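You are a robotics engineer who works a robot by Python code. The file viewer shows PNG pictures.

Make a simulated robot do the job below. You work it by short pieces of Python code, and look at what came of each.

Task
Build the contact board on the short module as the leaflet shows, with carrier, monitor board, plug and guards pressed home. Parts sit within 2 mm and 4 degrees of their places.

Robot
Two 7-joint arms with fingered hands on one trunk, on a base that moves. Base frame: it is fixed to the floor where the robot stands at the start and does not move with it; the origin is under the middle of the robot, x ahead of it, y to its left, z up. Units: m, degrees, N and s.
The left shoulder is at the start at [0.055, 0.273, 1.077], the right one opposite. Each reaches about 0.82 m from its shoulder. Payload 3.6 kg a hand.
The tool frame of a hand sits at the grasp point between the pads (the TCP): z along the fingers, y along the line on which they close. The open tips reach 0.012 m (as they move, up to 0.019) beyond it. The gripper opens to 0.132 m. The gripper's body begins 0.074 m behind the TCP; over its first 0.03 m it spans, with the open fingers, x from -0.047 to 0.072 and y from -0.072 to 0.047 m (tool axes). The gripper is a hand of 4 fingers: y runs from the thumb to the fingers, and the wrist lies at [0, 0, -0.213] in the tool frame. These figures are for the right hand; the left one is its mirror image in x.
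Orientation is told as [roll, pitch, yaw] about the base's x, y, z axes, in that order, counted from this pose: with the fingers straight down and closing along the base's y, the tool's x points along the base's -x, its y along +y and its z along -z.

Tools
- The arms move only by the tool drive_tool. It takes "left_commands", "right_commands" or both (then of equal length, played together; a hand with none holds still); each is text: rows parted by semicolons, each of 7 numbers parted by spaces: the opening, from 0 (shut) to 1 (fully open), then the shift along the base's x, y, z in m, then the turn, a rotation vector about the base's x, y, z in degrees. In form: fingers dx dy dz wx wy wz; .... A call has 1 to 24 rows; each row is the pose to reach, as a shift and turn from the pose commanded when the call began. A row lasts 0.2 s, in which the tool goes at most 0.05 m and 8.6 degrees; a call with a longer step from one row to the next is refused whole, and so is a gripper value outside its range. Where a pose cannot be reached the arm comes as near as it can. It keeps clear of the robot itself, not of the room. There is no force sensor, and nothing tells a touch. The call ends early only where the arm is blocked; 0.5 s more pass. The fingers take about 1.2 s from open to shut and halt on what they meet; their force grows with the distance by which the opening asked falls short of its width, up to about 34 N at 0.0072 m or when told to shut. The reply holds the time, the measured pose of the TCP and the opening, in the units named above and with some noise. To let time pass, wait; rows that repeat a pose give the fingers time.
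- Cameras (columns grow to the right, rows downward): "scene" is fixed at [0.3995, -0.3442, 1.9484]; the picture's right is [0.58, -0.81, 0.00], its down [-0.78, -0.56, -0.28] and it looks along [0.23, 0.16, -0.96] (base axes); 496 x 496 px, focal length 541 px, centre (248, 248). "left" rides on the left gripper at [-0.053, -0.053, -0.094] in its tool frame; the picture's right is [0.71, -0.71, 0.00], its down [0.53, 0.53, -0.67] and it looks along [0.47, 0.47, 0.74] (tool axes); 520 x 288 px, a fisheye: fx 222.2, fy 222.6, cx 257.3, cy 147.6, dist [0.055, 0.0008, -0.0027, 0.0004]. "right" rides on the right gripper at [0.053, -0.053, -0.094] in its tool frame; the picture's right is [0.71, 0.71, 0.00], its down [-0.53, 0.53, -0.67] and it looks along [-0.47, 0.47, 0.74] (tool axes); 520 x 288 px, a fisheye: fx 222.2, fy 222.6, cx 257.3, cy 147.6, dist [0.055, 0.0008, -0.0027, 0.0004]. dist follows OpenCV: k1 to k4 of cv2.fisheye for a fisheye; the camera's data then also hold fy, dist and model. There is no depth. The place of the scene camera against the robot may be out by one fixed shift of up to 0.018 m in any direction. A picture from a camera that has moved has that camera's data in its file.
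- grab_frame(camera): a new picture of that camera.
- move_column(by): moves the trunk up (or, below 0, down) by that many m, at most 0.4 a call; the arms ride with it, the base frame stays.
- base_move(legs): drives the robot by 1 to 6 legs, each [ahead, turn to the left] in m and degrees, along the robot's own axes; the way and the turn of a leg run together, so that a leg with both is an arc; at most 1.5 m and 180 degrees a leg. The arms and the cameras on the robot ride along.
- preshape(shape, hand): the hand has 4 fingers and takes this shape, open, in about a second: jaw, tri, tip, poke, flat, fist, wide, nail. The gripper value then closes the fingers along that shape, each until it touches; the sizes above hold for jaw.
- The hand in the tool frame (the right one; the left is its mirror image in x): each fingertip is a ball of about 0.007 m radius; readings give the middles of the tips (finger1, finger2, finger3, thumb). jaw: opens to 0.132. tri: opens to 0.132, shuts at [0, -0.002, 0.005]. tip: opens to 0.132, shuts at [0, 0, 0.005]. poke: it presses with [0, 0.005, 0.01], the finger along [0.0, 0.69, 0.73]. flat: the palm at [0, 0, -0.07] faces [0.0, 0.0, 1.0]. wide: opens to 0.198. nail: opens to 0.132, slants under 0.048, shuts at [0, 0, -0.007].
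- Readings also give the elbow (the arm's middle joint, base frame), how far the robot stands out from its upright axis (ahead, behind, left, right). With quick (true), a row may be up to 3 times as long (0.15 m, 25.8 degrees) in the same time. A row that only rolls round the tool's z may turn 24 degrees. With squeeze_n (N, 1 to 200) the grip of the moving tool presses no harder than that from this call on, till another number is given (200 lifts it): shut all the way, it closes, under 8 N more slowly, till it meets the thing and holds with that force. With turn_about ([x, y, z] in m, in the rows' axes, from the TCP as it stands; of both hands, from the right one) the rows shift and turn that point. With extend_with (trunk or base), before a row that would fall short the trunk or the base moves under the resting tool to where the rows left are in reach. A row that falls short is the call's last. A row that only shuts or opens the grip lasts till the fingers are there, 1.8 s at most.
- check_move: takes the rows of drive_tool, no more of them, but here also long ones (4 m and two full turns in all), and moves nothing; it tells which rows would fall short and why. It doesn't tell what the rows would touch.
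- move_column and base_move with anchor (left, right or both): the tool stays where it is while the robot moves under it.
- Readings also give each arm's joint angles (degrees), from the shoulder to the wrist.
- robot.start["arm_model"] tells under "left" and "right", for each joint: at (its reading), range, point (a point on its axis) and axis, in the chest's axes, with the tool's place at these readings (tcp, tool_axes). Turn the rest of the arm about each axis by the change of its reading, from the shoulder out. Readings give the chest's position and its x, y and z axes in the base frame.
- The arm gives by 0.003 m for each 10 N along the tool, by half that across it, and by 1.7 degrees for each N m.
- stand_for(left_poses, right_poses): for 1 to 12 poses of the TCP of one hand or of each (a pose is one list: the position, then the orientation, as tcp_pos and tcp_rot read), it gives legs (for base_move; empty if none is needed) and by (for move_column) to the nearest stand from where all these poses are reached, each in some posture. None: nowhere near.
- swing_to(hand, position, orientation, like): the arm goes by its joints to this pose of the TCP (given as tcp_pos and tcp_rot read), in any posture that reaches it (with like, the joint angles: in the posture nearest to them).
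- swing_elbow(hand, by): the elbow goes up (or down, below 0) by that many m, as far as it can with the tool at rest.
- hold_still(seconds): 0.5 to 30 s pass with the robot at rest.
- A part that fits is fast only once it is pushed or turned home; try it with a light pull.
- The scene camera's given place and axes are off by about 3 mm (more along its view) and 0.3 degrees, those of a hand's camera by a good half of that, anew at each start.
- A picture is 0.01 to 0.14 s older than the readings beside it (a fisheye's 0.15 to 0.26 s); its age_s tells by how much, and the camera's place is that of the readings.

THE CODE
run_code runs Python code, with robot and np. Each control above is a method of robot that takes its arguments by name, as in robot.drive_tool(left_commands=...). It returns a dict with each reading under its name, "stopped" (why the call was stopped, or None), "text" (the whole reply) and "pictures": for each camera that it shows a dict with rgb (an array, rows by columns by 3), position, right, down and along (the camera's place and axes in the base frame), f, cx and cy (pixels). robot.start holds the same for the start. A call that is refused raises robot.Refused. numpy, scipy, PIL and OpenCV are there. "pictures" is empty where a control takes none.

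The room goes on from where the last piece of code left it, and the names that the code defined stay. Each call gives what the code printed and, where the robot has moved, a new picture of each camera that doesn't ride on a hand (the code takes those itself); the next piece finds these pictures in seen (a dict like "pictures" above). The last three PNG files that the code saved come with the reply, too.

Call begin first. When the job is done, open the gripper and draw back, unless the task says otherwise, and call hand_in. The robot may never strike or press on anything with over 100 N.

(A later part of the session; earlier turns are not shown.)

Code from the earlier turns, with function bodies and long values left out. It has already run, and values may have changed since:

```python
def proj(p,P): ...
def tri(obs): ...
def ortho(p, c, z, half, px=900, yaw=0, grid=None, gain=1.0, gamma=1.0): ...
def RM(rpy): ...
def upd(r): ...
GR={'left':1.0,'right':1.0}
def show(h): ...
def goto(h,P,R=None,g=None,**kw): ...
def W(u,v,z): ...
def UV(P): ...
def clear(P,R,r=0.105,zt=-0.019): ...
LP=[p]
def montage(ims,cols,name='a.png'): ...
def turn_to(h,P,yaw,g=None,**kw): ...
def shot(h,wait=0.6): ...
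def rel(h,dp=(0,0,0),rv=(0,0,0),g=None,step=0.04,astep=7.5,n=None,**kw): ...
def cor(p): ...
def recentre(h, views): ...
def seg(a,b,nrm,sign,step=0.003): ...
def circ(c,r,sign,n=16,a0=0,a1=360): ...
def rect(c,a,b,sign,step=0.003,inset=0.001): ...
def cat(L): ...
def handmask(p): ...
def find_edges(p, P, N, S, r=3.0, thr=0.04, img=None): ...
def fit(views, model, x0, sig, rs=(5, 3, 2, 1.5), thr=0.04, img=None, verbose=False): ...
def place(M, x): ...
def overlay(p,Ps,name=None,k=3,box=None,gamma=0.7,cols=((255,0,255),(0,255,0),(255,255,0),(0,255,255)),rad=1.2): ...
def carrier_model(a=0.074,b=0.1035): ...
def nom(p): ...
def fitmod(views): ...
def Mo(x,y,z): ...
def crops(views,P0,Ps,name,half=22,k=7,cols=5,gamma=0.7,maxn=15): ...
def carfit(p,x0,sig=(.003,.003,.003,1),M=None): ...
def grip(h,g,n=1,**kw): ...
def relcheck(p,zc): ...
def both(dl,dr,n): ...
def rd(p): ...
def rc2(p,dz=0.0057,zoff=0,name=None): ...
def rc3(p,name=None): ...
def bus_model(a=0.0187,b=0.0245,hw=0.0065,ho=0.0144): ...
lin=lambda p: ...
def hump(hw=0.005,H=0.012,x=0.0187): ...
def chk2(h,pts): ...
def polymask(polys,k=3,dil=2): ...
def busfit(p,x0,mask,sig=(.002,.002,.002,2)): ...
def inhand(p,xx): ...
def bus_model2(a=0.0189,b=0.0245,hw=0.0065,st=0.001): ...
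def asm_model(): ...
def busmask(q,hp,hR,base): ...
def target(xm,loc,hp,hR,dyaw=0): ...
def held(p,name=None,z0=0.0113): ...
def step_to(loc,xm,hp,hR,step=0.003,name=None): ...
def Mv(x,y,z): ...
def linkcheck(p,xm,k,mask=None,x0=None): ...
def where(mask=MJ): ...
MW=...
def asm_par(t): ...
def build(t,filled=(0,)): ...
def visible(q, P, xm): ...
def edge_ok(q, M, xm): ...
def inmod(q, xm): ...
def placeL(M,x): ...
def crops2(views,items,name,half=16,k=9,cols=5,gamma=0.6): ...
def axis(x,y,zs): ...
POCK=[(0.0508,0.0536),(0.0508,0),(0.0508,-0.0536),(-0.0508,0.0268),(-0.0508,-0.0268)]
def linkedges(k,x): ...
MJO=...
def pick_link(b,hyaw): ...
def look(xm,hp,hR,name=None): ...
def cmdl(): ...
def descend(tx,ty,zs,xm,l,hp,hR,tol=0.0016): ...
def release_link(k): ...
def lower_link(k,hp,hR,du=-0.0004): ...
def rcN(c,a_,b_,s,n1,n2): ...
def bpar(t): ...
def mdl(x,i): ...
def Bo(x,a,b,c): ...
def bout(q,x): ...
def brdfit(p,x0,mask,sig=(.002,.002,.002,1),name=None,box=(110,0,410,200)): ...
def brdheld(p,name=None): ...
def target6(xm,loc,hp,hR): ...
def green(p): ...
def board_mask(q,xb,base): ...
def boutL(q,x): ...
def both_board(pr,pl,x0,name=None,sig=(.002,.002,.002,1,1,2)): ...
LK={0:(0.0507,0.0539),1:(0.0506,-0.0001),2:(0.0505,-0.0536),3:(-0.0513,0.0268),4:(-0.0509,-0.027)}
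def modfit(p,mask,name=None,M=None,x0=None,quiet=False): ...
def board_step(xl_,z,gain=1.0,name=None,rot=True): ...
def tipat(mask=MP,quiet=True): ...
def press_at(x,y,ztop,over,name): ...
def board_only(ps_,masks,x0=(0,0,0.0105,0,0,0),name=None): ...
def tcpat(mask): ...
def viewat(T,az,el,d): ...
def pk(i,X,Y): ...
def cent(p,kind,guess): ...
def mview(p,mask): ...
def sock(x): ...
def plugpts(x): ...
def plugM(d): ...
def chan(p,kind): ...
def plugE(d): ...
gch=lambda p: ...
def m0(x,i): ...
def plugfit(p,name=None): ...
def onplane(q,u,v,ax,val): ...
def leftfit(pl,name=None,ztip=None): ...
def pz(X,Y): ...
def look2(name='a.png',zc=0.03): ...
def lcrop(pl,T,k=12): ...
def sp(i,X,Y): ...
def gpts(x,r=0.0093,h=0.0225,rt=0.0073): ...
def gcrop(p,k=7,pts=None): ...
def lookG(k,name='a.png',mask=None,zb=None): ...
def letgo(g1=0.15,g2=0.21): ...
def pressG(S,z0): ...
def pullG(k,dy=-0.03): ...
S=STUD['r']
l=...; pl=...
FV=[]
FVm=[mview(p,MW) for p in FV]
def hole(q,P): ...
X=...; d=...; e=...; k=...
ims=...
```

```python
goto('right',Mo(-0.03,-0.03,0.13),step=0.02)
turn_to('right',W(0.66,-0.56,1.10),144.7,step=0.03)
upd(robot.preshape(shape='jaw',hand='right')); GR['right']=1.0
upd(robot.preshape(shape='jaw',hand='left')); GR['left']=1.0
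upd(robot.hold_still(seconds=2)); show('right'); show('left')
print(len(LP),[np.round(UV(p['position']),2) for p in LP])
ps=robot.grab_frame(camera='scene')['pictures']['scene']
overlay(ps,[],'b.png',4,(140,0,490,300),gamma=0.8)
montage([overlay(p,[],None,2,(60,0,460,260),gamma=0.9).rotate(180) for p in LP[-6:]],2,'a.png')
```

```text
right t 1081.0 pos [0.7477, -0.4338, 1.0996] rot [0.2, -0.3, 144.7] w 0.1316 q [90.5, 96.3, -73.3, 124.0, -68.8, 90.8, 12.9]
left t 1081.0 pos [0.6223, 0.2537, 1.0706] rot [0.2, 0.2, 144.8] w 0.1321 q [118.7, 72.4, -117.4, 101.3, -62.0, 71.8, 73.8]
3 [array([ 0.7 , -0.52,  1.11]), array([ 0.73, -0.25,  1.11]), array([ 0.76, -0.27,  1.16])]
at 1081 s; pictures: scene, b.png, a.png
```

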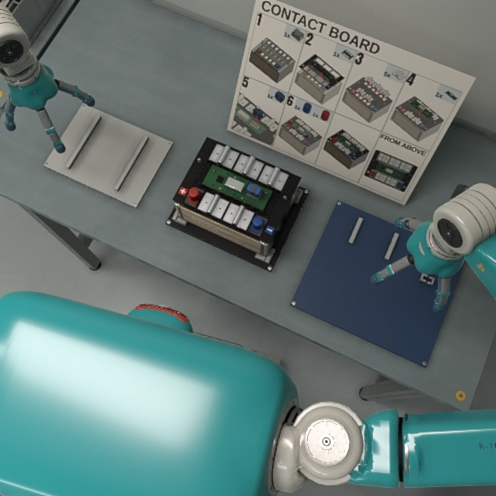

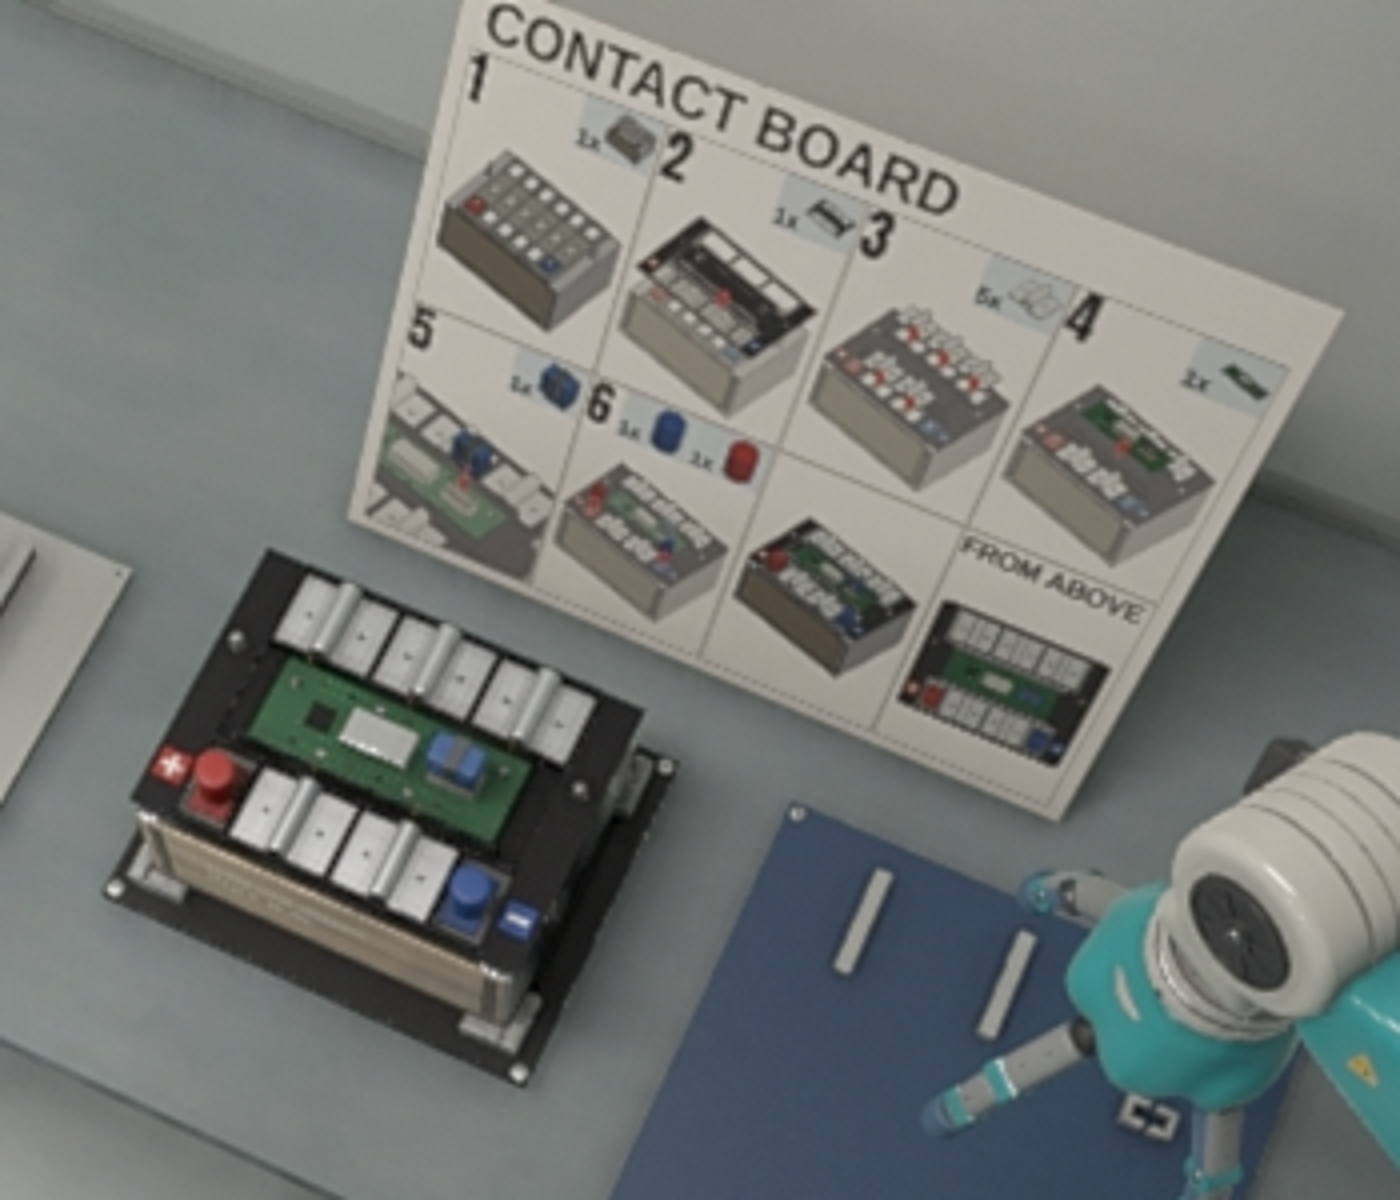

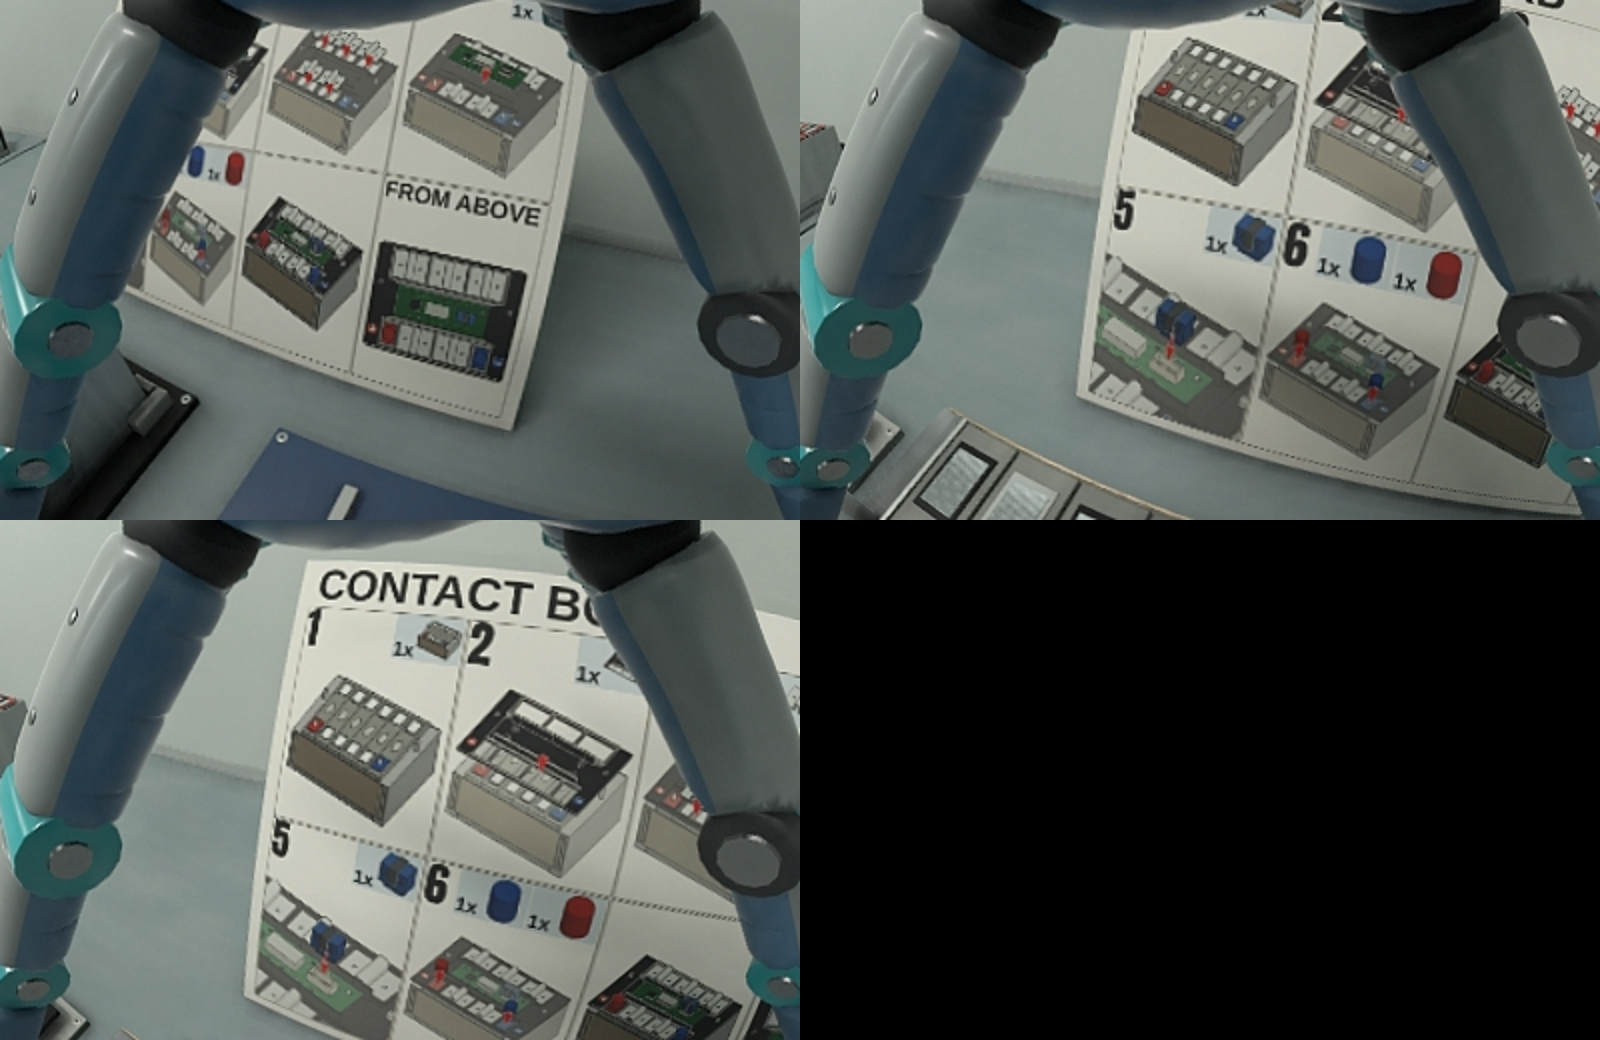

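Request:
hand_in()

```text
Handed in.
```

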